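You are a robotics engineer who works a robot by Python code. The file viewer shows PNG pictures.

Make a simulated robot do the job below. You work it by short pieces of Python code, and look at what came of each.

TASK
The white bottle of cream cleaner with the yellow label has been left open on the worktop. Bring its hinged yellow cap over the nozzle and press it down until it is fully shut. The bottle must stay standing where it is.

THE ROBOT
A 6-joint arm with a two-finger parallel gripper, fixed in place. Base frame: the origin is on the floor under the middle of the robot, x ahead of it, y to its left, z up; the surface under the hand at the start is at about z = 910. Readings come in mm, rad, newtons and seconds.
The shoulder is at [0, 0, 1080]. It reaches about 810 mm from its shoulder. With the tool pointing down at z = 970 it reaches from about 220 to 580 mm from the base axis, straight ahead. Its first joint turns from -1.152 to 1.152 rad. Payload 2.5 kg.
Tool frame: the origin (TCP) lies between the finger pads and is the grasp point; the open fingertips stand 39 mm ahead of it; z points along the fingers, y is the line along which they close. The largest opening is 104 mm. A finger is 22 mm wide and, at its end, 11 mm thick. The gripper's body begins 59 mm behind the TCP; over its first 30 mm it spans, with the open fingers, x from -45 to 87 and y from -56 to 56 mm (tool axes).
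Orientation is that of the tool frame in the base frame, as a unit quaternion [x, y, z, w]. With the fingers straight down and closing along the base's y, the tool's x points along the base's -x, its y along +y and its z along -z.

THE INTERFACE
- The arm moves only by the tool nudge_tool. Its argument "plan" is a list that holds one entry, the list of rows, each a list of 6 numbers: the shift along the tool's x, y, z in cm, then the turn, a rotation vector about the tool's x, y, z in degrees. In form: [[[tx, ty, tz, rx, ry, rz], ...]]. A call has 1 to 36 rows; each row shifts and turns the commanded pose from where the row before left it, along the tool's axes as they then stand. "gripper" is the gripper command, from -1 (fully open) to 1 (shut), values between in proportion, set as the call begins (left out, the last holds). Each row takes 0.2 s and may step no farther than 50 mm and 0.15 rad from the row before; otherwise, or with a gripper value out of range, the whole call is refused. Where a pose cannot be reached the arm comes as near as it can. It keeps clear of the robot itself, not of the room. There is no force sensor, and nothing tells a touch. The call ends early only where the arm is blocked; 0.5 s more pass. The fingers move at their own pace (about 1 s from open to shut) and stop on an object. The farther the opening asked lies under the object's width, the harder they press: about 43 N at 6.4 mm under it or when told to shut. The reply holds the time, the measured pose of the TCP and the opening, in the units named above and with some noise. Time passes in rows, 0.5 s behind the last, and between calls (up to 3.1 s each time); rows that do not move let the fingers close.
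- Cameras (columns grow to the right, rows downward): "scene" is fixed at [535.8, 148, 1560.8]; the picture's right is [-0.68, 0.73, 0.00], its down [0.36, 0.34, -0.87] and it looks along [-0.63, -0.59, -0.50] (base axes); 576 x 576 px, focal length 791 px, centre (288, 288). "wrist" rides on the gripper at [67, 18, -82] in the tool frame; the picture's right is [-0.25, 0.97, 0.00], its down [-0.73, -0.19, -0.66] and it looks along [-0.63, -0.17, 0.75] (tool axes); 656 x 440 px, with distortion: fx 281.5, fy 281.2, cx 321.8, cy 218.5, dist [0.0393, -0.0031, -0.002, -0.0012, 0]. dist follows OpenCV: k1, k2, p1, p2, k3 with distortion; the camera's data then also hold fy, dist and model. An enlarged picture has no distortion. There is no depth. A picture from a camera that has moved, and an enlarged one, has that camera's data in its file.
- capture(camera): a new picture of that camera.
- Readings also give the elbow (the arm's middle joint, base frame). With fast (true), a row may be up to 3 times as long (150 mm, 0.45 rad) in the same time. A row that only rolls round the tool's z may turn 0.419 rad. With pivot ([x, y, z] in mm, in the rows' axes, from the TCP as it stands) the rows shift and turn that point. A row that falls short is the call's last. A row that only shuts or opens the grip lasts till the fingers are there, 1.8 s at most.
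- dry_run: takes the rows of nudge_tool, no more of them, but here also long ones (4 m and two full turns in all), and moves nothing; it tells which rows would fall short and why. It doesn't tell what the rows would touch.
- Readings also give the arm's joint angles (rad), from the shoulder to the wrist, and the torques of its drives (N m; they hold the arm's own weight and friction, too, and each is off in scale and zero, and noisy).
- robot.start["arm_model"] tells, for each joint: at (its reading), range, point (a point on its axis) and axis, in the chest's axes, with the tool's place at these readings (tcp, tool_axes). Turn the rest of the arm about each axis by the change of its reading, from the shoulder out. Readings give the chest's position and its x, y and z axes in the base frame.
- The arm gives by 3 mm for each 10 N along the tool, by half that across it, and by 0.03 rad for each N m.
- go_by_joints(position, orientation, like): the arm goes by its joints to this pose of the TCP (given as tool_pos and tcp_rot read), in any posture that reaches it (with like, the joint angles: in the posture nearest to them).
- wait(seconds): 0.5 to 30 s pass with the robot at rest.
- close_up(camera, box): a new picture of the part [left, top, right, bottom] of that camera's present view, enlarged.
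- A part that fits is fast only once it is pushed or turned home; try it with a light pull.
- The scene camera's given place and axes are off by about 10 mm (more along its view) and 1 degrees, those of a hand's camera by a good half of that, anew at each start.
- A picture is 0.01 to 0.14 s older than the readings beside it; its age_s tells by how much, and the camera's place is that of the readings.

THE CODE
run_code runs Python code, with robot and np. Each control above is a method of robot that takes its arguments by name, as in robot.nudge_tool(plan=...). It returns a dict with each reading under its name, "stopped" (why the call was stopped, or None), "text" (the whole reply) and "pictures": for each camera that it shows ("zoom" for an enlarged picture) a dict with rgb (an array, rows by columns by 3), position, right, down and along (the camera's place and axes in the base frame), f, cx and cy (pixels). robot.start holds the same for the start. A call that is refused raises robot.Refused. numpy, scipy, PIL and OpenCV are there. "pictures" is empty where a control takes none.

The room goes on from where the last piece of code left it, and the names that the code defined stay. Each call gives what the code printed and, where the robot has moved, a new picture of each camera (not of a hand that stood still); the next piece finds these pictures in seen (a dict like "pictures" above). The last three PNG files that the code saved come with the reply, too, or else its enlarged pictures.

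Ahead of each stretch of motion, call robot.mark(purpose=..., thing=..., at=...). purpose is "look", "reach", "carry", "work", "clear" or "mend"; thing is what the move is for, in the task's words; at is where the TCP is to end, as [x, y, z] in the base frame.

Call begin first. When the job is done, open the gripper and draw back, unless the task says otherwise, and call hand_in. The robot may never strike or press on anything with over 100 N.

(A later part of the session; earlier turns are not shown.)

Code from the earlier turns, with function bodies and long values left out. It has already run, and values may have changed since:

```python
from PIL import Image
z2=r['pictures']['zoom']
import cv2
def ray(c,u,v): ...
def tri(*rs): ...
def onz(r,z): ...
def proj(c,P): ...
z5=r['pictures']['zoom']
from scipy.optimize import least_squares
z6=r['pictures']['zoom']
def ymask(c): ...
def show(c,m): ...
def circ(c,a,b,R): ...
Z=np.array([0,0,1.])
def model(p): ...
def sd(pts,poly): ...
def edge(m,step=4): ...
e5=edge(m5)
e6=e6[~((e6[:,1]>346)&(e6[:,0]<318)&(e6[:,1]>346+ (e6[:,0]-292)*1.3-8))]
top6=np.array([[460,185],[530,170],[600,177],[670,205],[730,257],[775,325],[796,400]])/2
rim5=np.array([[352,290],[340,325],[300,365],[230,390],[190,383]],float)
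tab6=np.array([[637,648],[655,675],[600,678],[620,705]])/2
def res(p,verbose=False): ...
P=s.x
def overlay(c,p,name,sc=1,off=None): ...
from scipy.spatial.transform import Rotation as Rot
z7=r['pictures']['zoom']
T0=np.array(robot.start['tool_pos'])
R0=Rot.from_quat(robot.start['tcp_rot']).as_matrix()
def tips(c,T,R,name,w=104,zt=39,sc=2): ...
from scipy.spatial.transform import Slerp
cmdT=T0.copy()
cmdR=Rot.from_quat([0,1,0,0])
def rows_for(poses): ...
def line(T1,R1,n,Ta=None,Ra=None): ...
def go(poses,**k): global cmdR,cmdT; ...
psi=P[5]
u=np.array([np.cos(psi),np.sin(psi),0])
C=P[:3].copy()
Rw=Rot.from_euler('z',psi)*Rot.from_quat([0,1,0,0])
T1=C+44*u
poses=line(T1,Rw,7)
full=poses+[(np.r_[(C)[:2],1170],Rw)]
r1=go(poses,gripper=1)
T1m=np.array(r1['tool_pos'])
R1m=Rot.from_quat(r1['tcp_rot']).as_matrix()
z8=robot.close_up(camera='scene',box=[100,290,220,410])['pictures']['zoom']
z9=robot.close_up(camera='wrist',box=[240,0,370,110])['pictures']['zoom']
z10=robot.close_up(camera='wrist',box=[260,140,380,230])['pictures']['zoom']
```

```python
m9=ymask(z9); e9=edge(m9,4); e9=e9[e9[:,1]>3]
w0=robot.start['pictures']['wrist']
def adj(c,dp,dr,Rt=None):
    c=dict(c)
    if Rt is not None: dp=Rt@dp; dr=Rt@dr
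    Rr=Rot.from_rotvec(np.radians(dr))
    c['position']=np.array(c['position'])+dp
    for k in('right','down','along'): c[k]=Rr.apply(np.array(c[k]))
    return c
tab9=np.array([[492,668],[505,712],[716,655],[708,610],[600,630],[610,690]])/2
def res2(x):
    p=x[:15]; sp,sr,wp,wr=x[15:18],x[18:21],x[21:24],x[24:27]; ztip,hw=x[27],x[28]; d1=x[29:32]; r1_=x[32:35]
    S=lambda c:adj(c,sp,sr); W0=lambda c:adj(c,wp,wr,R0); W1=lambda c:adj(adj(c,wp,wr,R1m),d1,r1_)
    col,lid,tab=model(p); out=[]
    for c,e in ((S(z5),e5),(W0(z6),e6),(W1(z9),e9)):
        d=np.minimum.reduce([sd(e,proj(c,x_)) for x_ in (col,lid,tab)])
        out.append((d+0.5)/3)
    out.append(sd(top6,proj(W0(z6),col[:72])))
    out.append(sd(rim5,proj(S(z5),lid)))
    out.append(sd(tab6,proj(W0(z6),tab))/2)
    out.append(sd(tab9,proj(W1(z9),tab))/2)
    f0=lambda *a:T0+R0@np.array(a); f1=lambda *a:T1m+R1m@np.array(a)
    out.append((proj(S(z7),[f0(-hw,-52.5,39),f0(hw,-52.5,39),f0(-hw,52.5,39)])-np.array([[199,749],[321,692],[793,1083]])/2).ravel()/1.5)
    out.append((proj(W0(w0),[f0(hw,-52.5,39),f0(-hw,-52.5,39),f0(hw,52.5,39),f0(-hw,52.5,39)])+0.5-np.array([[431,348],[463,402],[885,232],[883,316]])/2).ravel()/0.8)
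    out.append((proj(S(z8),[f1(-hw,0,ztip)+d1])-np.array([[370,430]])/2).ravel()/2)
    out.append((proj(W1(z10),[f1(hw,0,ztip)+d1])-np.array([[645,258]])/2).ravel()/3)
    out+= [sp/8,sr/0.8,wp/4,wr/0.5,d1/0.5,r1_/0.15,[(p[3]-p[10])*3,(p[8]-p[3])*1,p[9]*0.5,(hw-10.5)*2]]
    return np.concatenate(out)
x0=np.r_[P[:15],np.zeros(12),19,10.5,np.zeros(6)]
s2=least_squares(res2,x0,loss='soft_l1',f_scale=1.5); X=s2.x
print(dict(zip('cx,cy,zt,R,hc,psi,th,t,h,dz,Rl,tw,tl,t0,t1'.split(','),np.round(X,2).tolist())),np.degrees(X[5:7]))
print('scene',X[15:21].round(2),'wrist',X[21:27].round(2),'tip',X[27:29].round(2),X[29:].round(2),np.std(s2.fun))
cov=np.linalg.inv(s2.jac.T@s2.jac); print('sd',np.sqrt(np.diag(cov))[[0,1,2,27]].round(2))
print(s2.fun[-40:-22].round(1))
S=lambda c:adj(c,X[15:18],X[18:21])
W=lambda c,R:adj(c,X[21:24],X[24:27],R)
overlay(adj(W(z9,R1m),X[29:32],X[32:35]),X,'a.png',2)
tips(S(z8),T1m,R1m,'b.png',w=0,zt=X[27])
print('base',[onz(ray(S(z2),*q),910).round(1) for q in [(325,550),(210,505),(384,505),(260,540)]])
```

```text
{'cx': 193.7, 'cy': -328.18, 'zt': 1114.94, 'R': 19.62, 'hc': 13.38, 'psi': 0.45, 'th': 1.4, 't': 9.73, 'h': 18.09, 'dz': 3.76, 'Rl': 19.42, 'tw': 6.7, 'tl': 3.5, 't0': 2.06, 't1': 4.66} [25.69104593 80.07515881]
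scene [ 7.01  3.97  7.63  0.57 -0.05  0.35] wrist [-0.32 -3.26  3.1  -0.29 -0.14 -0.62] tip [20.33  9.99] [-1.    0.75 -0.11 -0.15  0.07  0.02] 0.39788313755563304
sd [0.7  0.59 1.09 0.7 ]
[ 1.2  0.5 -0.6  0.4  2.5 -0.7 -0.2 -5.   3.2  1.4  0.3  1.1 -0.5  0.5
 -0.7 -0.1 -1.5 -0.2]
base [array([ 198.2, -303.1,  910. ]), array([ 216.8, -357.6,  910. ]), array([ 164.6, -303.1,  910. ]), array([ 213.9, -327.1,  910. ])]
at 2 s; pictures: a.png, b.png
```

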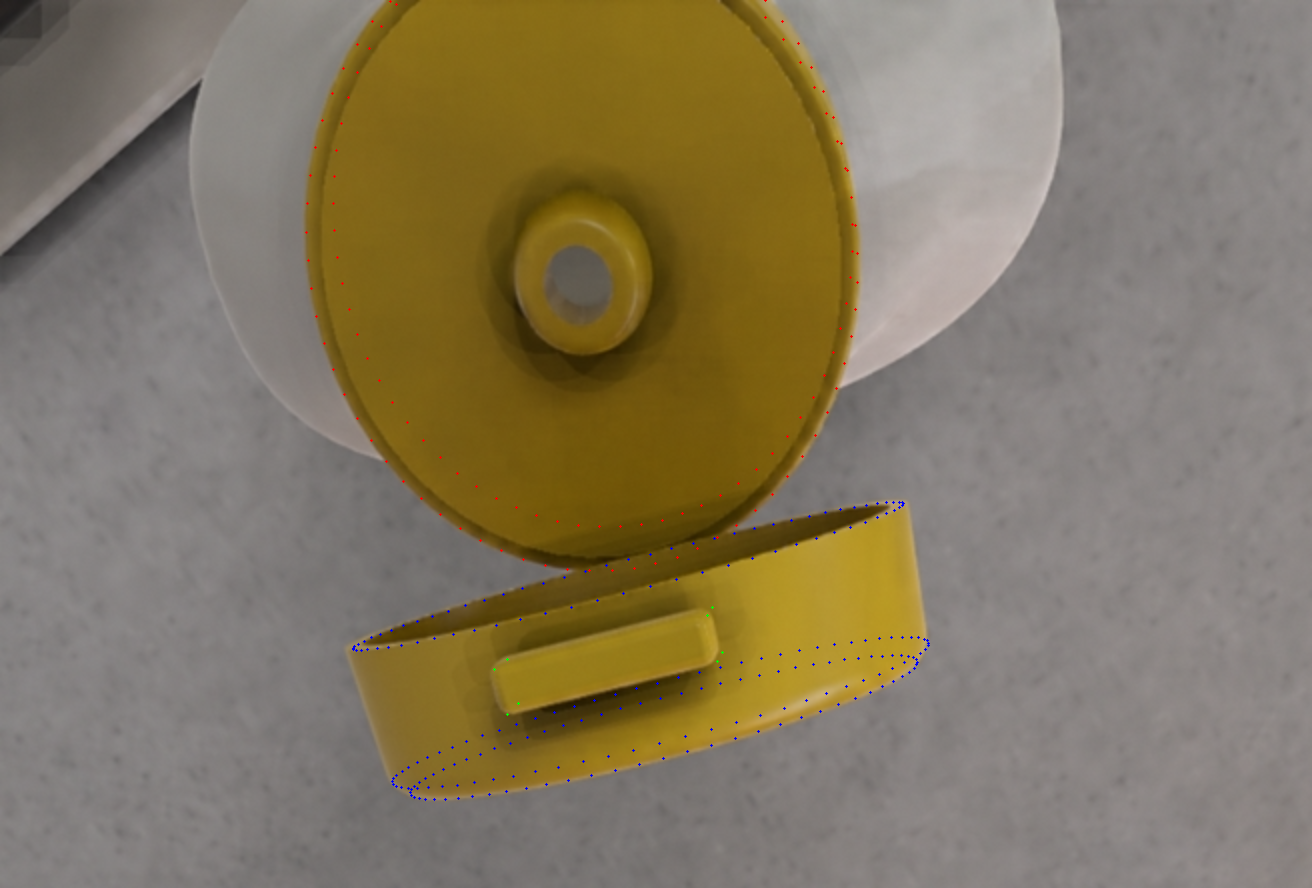

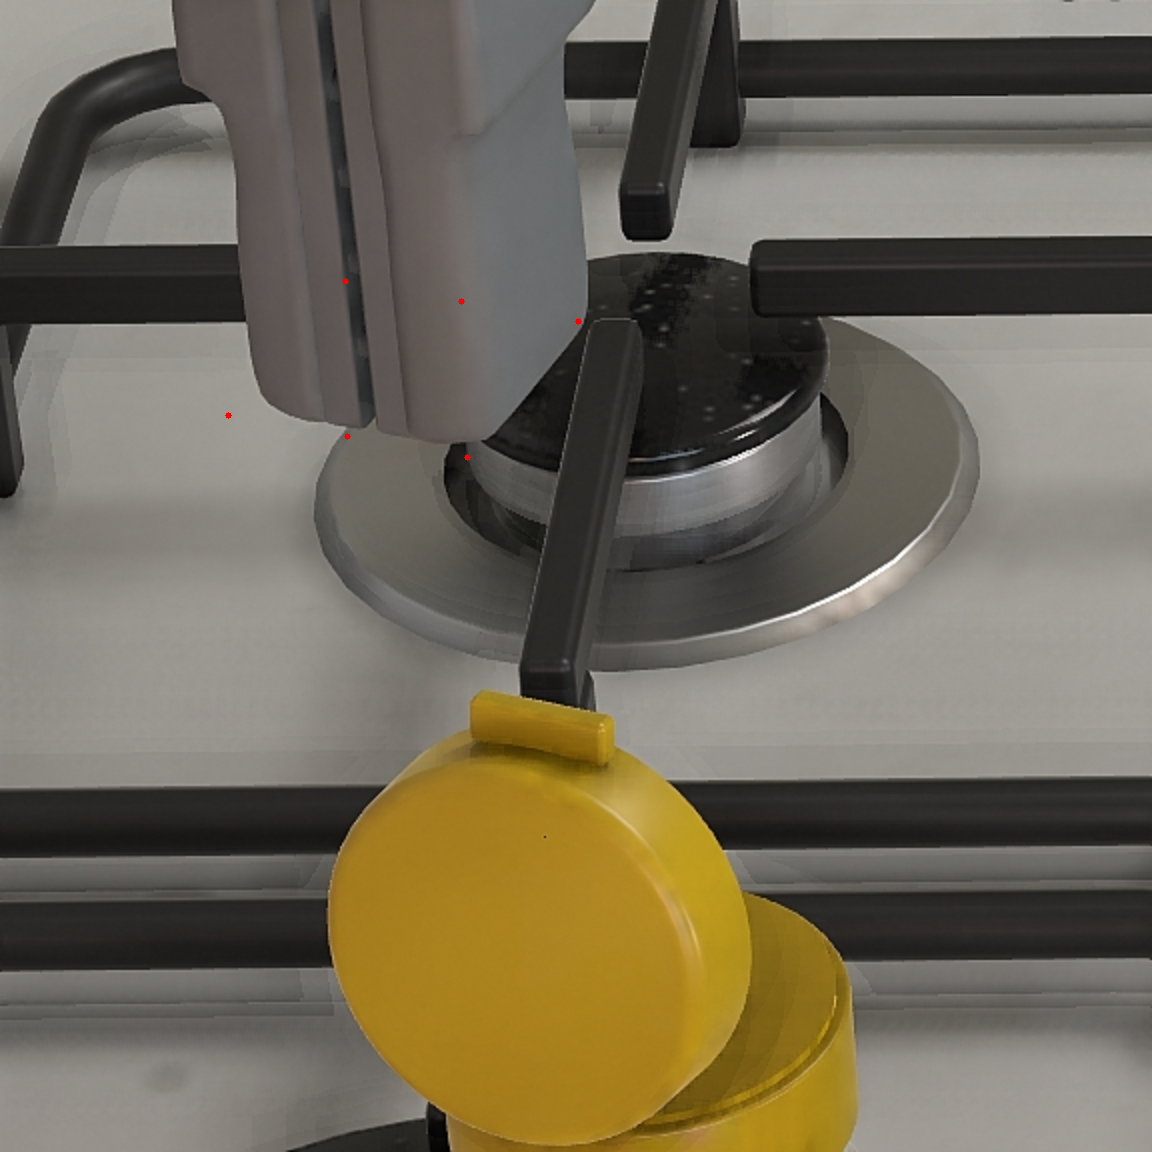

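```python
C=X[:3].copy(); psi=X[5]; u=np.array([np.cos(psi),np.sin(psi),0]); wv=np.cross(Z,u)
Rw=Rot.from_euler('z',psi)*Rot.from_quat([0,1,0,0])
H=C+20.2*u+2*Z; TIP=20.3
def tcp_at(th,s=30.5,nn=8):
    th=np.radians(th); e=-u*np.cos(th)+Z*np.sin(th); n=Z*np.cos(th)+u*np.sin(th)
    return H+s*e+nn*n+10.5*u+TIP*Z
T2=tcp_at(80)+6*u
print(T2,tcp_at(0))
robot.mark(purpose='reach',thing='hinged yellow cap of the cream cleaner bottle',at=[float(x) for x in T2])
r2=go(line(T2,Rw,5))
T2m=np.array(r2['tool_pos']);R2m=Rot.from_quat(r2['tcp_rot']).as_matrix()
z11=robot.close_up(camera='scene',box=[100,320,220,440])['pictures']['zoom']
z12=robot.close_up(camera='wrist',box=[220,40,420,210])['pictures']['zoom']
overlay(W(z12,R2m),X,'a.png',2)
tips(S(z11),T2m,R2m,'b.png',w=0,zt=X[27])
```

```text
[ 229.09991152 -311.15431522 1168.66392683] [ 193.88119759 -328.09715939 1145.23810494]
t: 3.3
tool_pos: [228.1, -312.2, 1169.7]
tcp_rot: [-0.221, 0.975, -0.002, 0.002]
gripper_width: 0.0
joint angles: [0.942, 0.272, 0.0, 1.445, -0.517, 1.705, -1.909]
joint torques: [-0.68, -8.75, -0.15, -4.32, -0.02, -0.2, -0.02]
elbow: [69.2, -93.1, 1389.7]
joints allow a turn about the tool's z of: [4.887, -1.047]
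chest position: [-0.9, 0.4, 1079.4]
chest axes: [[1.0, 0.0, 0.0], [0.0, 1.0, 0.0], [0.0, 0.0, 1.0]]
cmd [ 229.1 -311.2 1168.7] [-0.2223  0.975   0.      0.    ]
at 3 s; pictures: scene, wrist, a.png, b.png
```

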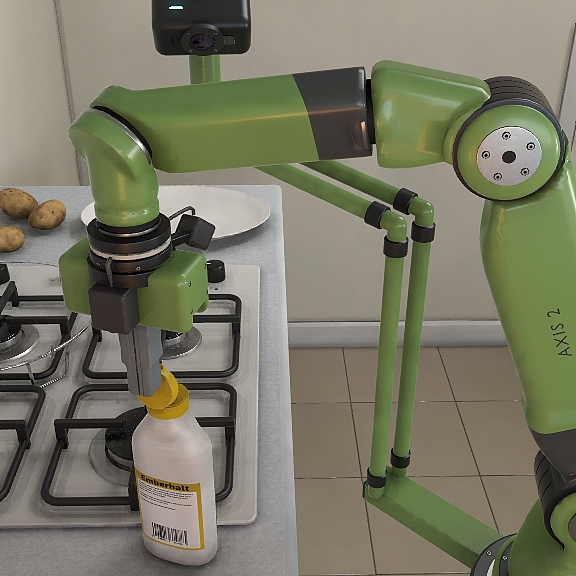

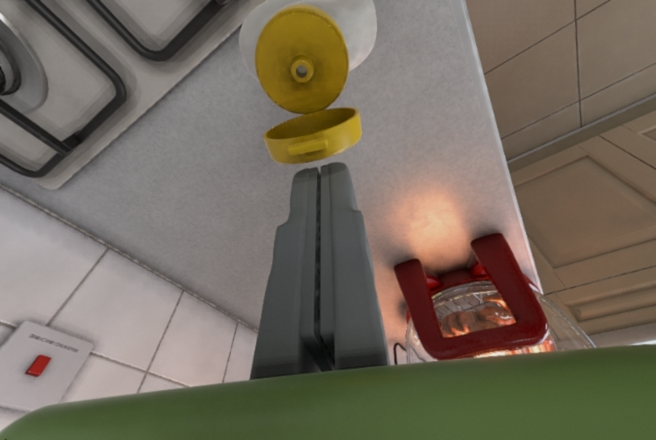

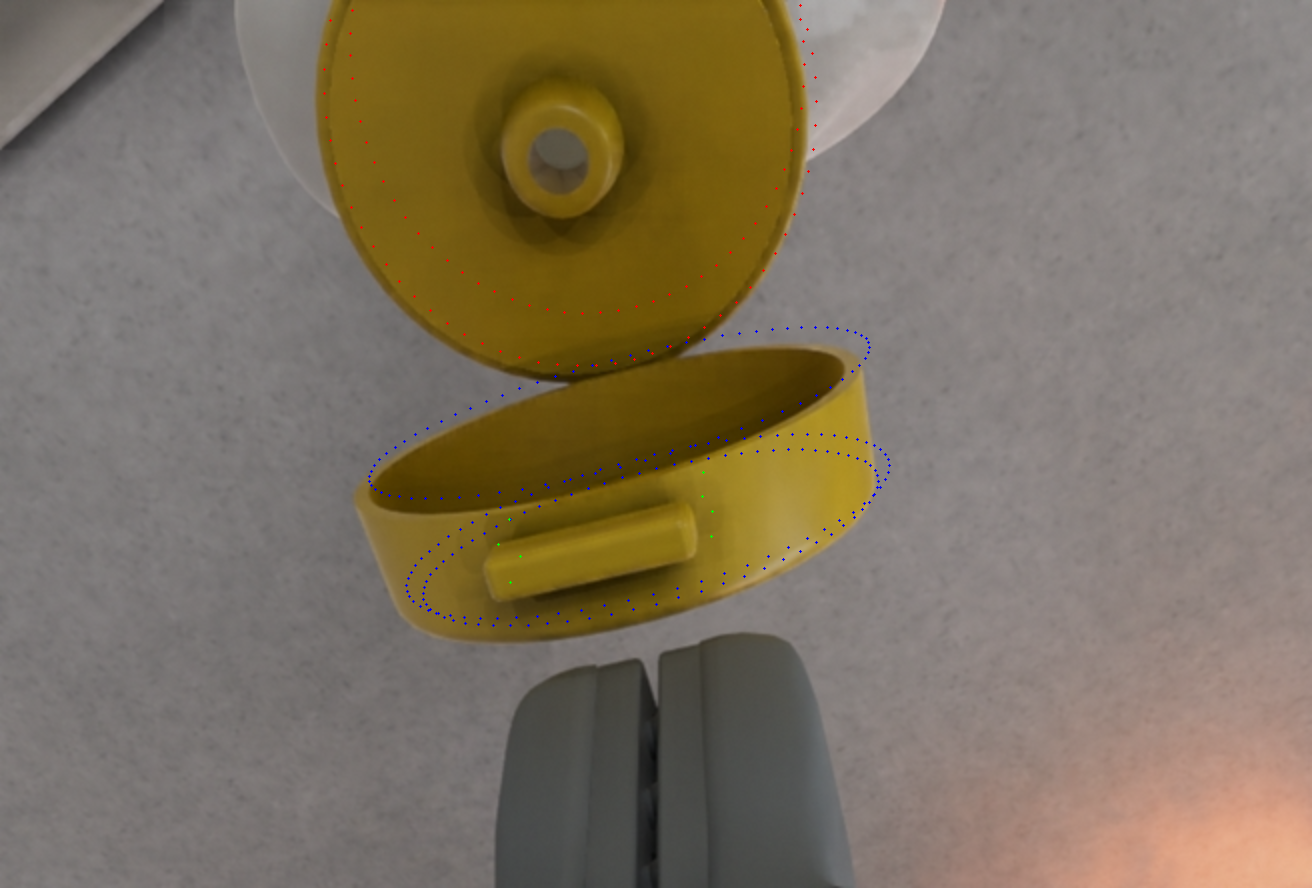

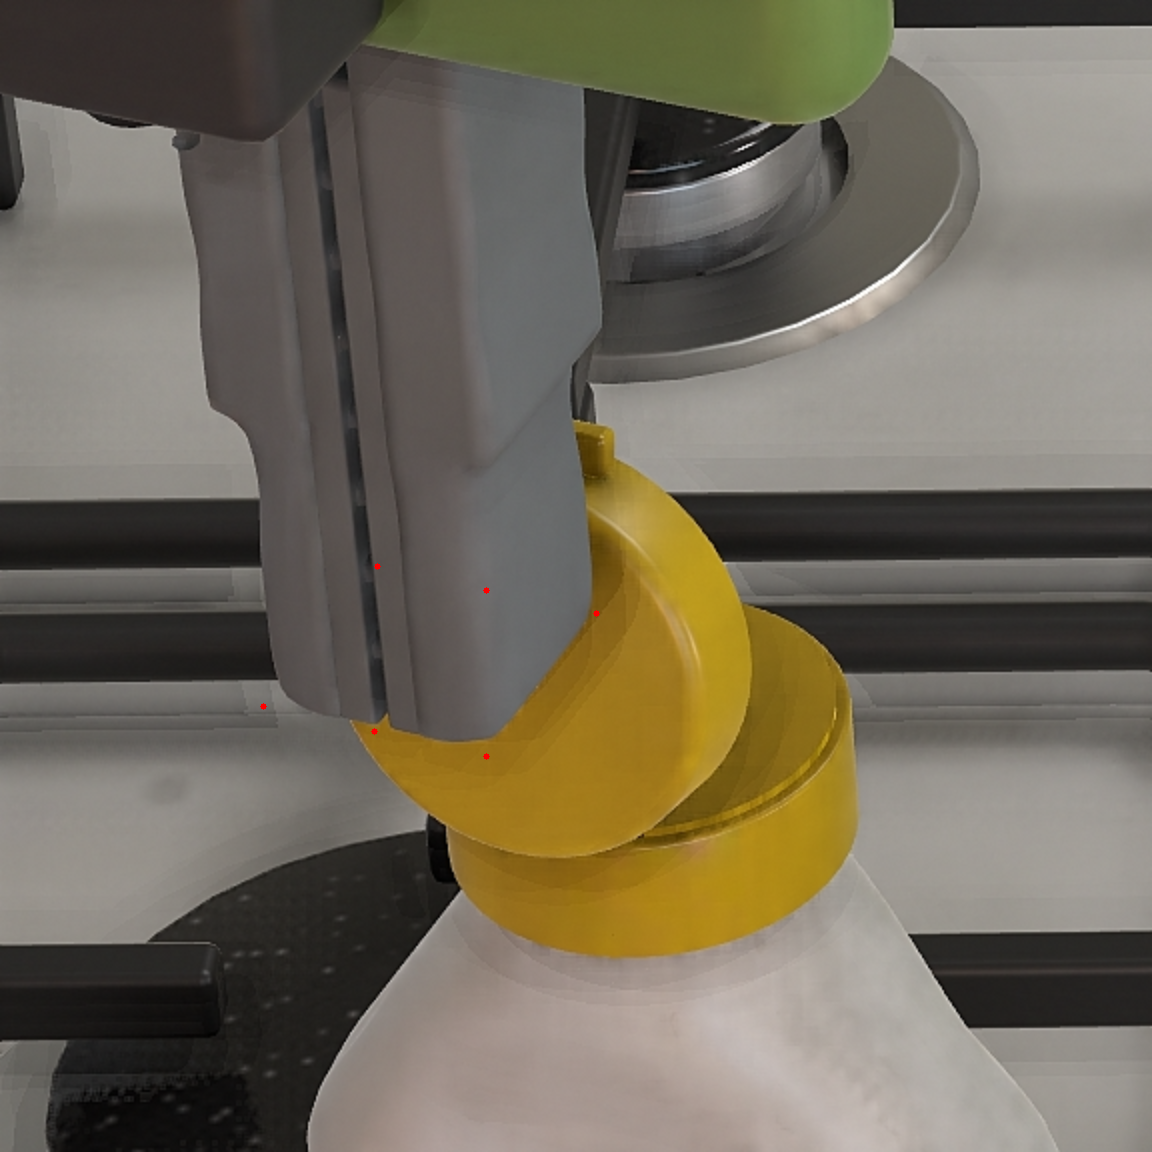

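```python
off=0.5*u-0.5*wv
ths=[80,70,60,50,40,31,23,16,10,5,0]
poses=[(tcp_at(t)+off,Rw) for t in ths]
robot.mark(purpose='work',thing='hinged yellow cap of the cream cleaner bottle',at=[float(x) for x in poses[-1][0]])
r3=go(poses)
T3m=np.array(r3['tool_pos']);R3m=Rot.from_quat(r3['tcp_rot']).as_matrix()
z13=robot.close_up(camera='scene',box=[120,350,220,450])['pictures']['zoom']
z14=robot.close_up(camera='wrist',box=[230,100,410,250])['pictures']['zoom']
Image.fromarray(z13['rgb']).resize((1152,1152),Image.LANCZOS).save('a.png')
Image.fromarray(z14['rgb']).resize((1312,888),Image.LANCZOS).save('b.png')
```

```text
t: 5.8
tool_pos: [194.3, -328.9, 1146.0]
tcp_rot: [-0.221, 0.975, -0.002, 0.002]
gripper_width: 0.0
joint angles: [1.037, 0.262, 0.0, 1.55, -0.466, 1.583, -1.955]
joint torques: [0.13, -8.51, -0.09, -4.34, 0.03, -0.18, -0.04]
elbow: [58.0, -97.4, 1394.8]
joints allow a turn about the tool's z of: [4.887, -1.047]
chest position: [-0.9, 0.4, 1079.4]
chest axes: [[1.0, 0.0, 0.0], [0.0, 1.0, 0.0], [0.0, 0.0, 1.0]]
cmd [ 194.5 -328.3 1145.2] [-0.2223  0.975   0.      0.    ]
at 6 s; pictures: scene, wrist, a.png, b.png
```

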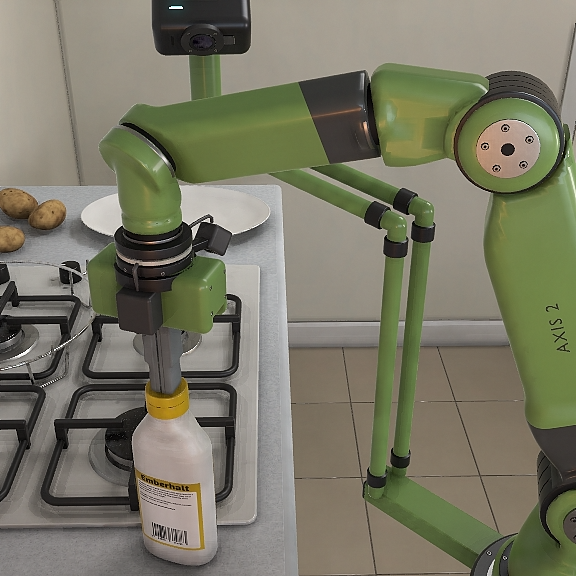

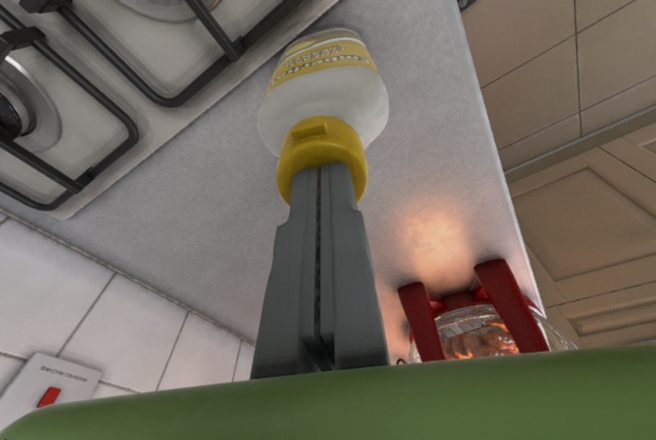

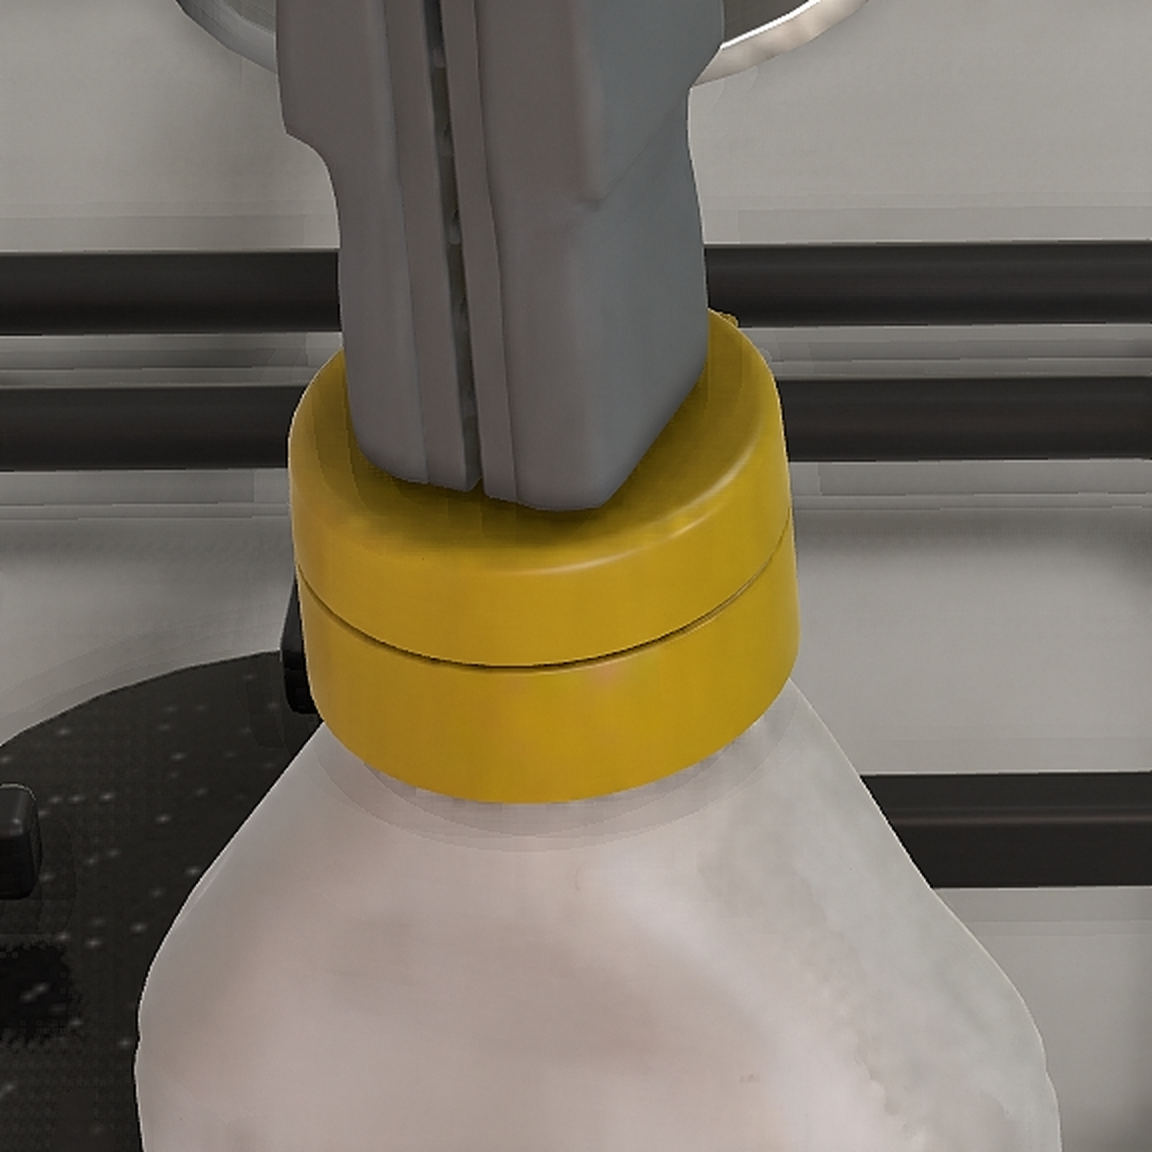

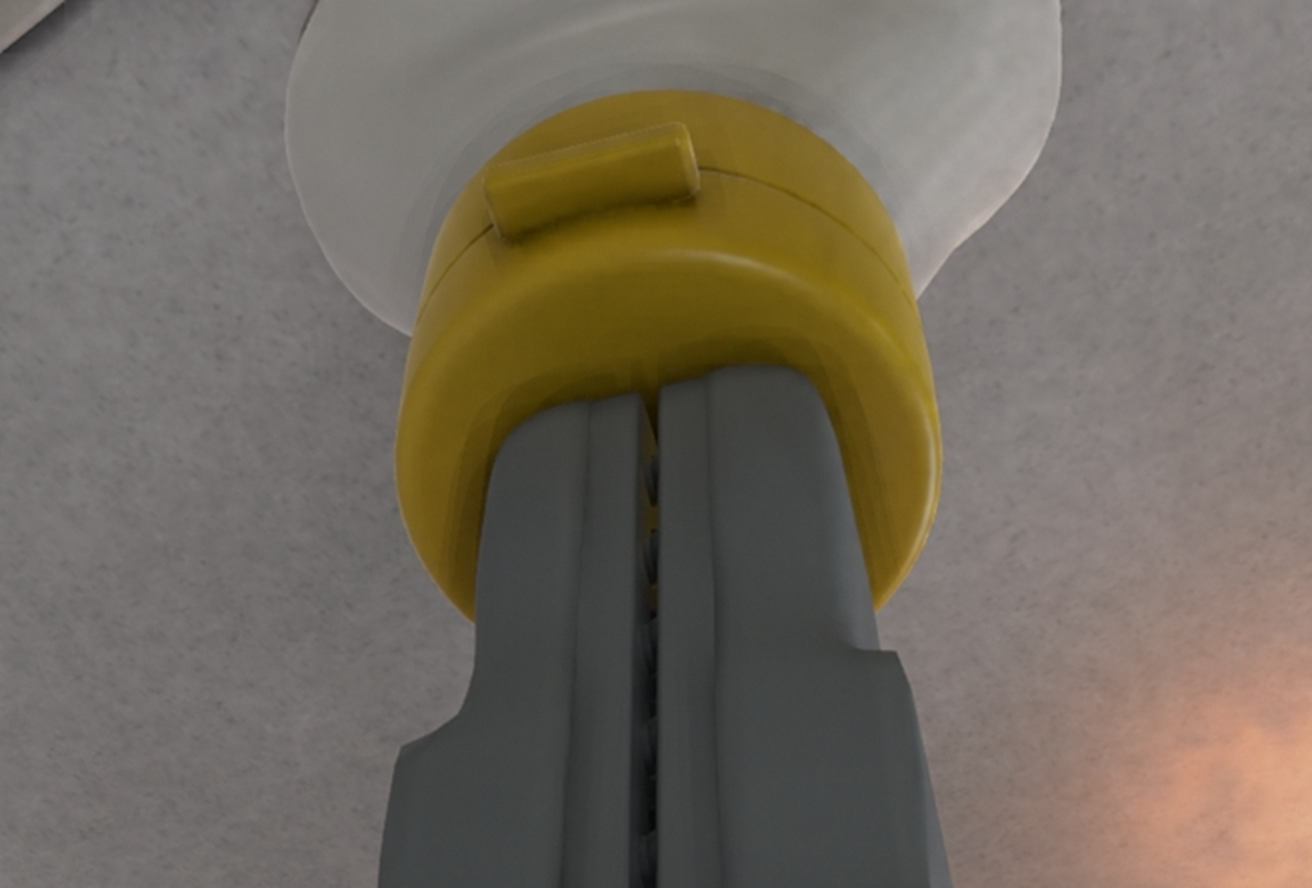

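```python
Tp=cmdT.copy()
poses=[(Tp-d*Z,Rw) for d in (2,4,6,8,8)]
robot.mark(purpose='work',thing='hinged yellow cap of the cream cleaner bottle',at=[float(x) for x in poses[-1][0]])
r4=go(poses)
z15=robot.close_up(camera='scene',box=[120,350,220,450])['pictures']['zoom']
z16=robot.close_up(camera='wrist',box=[230,100,410,250])['pictures']['zoom']
Image.fromarray(z15['rgb']).resize((1152,1152),Image.LANCZOS).save('a.png')
Image.fromarray(z16['rgb']).resize((1312,888),Image.LANCZOS).save('b.png')
```

```text
t: 7.1
tool_pos: [194.2, -329.3, 1145.7]
tcp_rot: [-0.221, 0.975, -0.002, 0.002]
gripper_width: 0.0
joint angles: [1.037, 0.262, 0.0, 1.55, -0.464, 1.578, -1.951]
joint torques: [-0.25, -1.94, -0.05, -1.24, -0.23, -0.45, -0.09]
elbow: [58.0, -97.4, 1394.8]
joints allow a turn about the tool's z of: [4.887, -1.047]
chest position: [-1.0, 0.6, 1079.4]
chest axes: [[1.0, 0.0, 0.0001], [0.0, 1.0, -0.0002], [-0.0001, 0.0002, 1.0]]
cmd [ 194.5 -328.3 1137.2] [-0.2223  0.975   0.      0.    ]
at 7 s; pictures: scene, wrist, a.png, b.png
```

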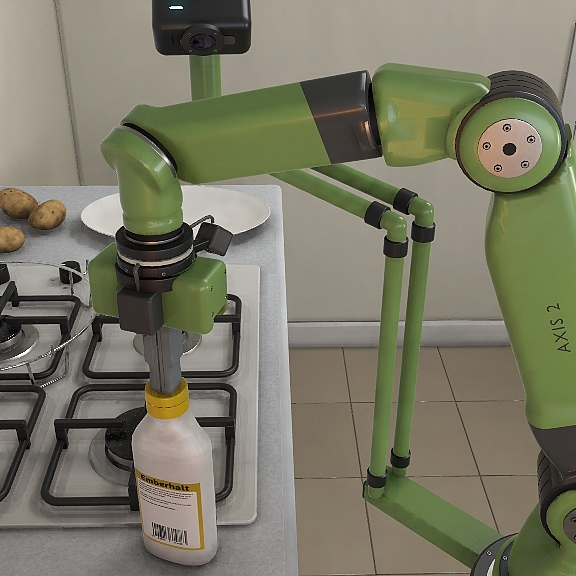

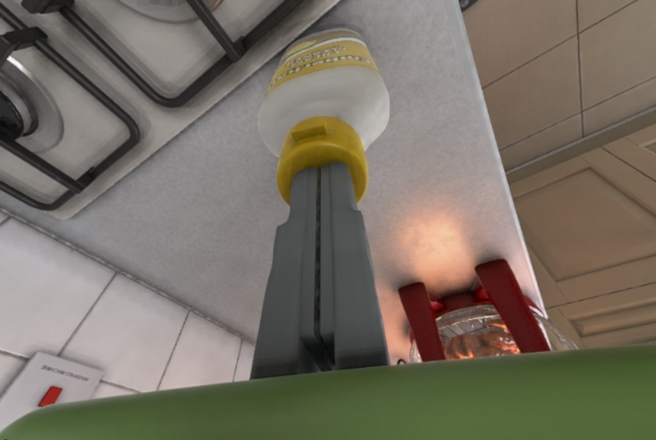

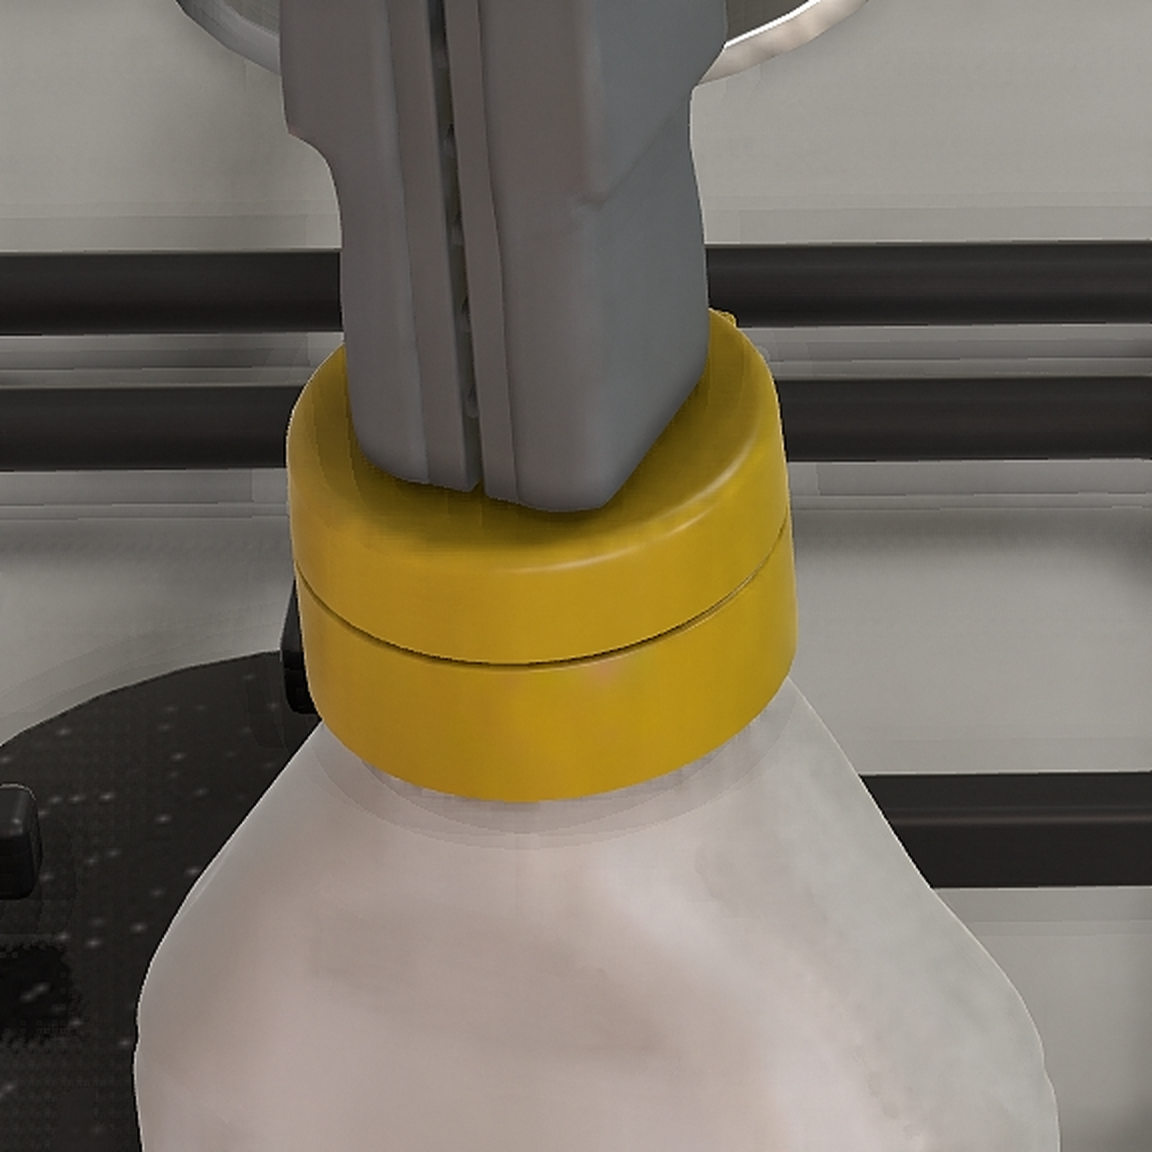

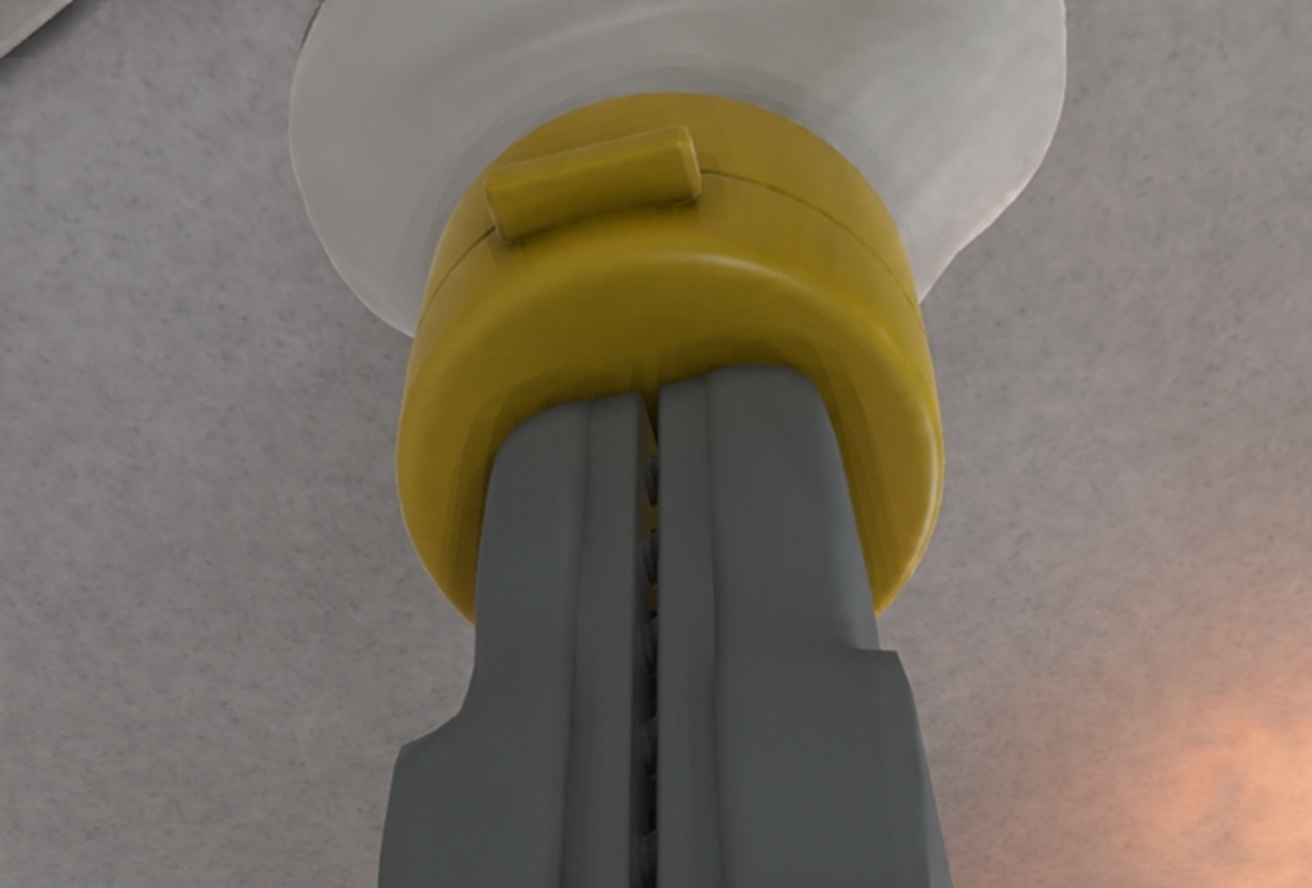

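```python
T4m=np.array(r4['tool_pos']);R4m=Rot.from_quat(r4['tcp_rot']).as_matrix()
z17=robot.close_up(camera='wrist',box=[268,108,378,181])['pictures']['zoom']
acc=[robot.close_up(camera='scene',box=[138,368,198,428])['pictures']['zoom'] for i in range(3)]
z18=dict(acc[0]); z18['rgb']=np.mean([a['rgb'] for a in acc],0).astype(np.uint8)
def enh(im,sc=2):
    g=im[...,0].astype(float)
    g=np.clip((g-60)/(200-60),0,1)*255
    return Image.fromarray(g.astype(np.uint8)).resize((im.shape[1]*sc,im.shape[0]*sc),Image.BICUBIC)
enh(z17['rgb']).save('a.png'); Image.fromarray(z18['rgb']).resize((1152,1152),Image.BICUBIC).save('b.png')
```

```text
at 7 s; pictures: a.png, b.png
```

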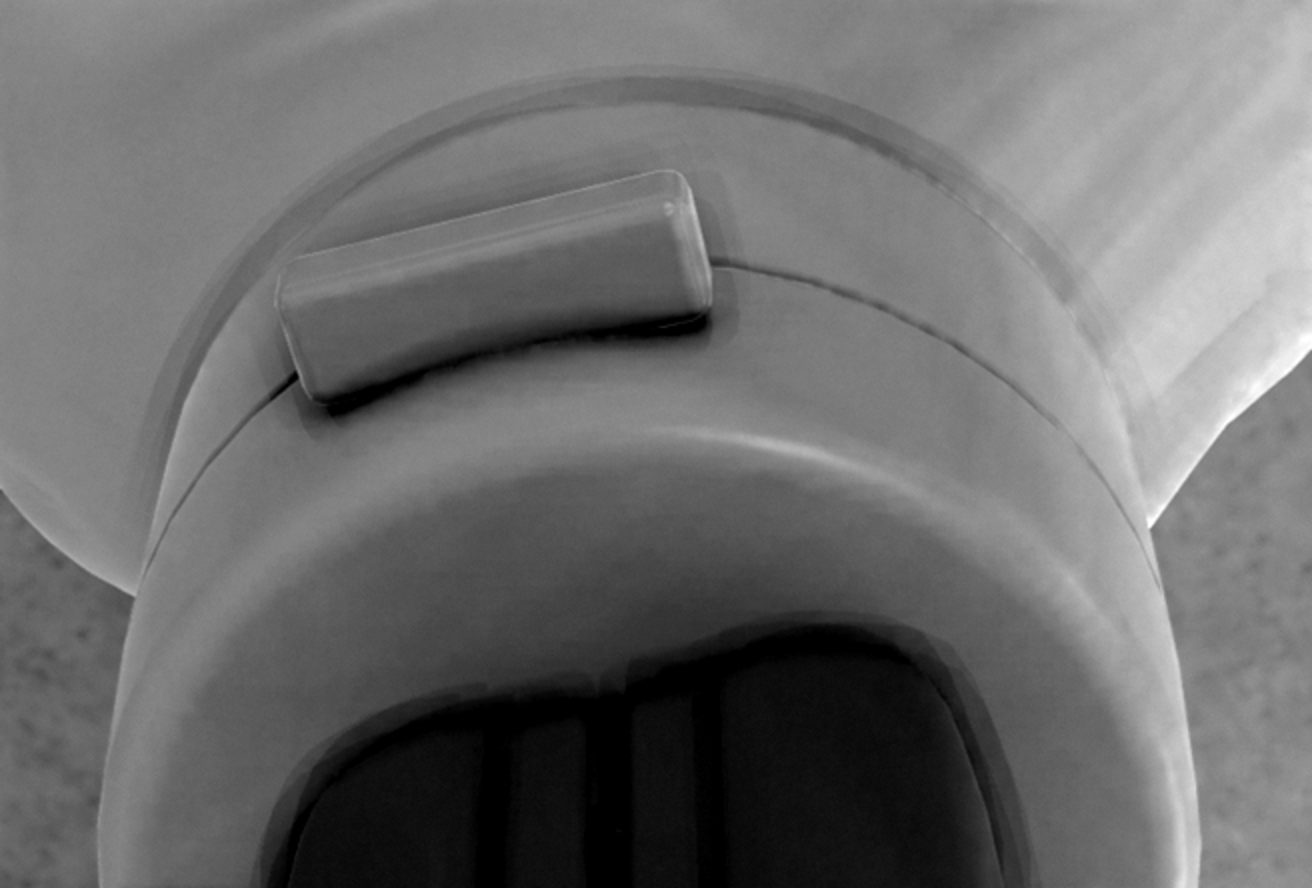

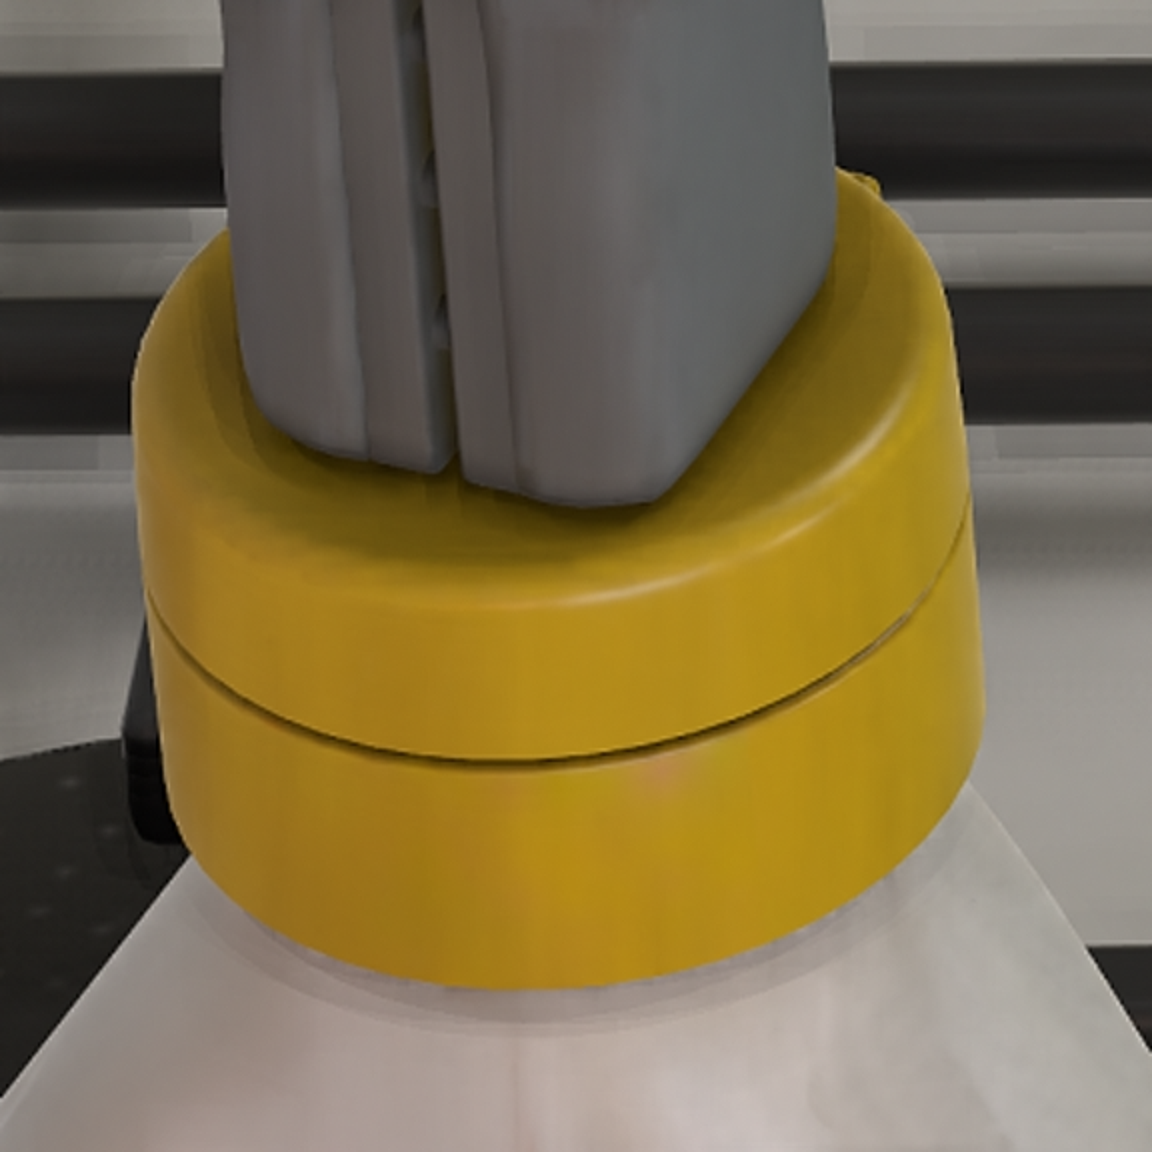

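```python
Tp=cmdT.copy()
poses=[(Tp+d*Z,Rw) for d in (5,13,27,45)]
robot.mark(purpose='clear',thing='hinged yellow cap of the cream cleaner bottle',at=[float(x) for x in poses[-1][0]])
r5=go(poses)
z19=robot.close_up(camera='scene',box=[120,350,220,450])['pictures']['zoom']
z20=robot.close_up(camera='wrist',box=[255,75,385,175])['pictures']['zoom']
Image.fromarray(z19['rgb']).resize((1152,1152),Image.LANCZOS).save('a.png')
Image.fromarray(z20['rgb']).resize((1312,888),Image.LANCZOS).save('b.png')
```

```text
t: 8.3
tool_pos: [193.7, -326.9, 1182.0]
tcp_rot: [-0.222, 0.975, 0.001, 0.001]
gripper_width: 0.0
joint angles: [1.038, 0.257, 0.0, 1.421, -0.545, 1.765, -2.032]
joint torques: [-0.11, -7.99, -0.12, -4.36, -0.02, -0.19, -0.05]
elbow: [57.6, -96.6, 1392.8]
joints allow a turn about the tool's z of: [4.887, -0.873]
chest position: [-0.9, 0.4, 1079.4]
chest axes: [[1.0, 0.0, 0.0], [0.0, 1.0, 0.0], [0.0, 0.0, 1.0]]
cmd [ 194.5 -328.3 1182.2] [-0.2223  0.975   0.      0.    ]
at 8 s; pictures: scene, wrist, a.png, b.png
```

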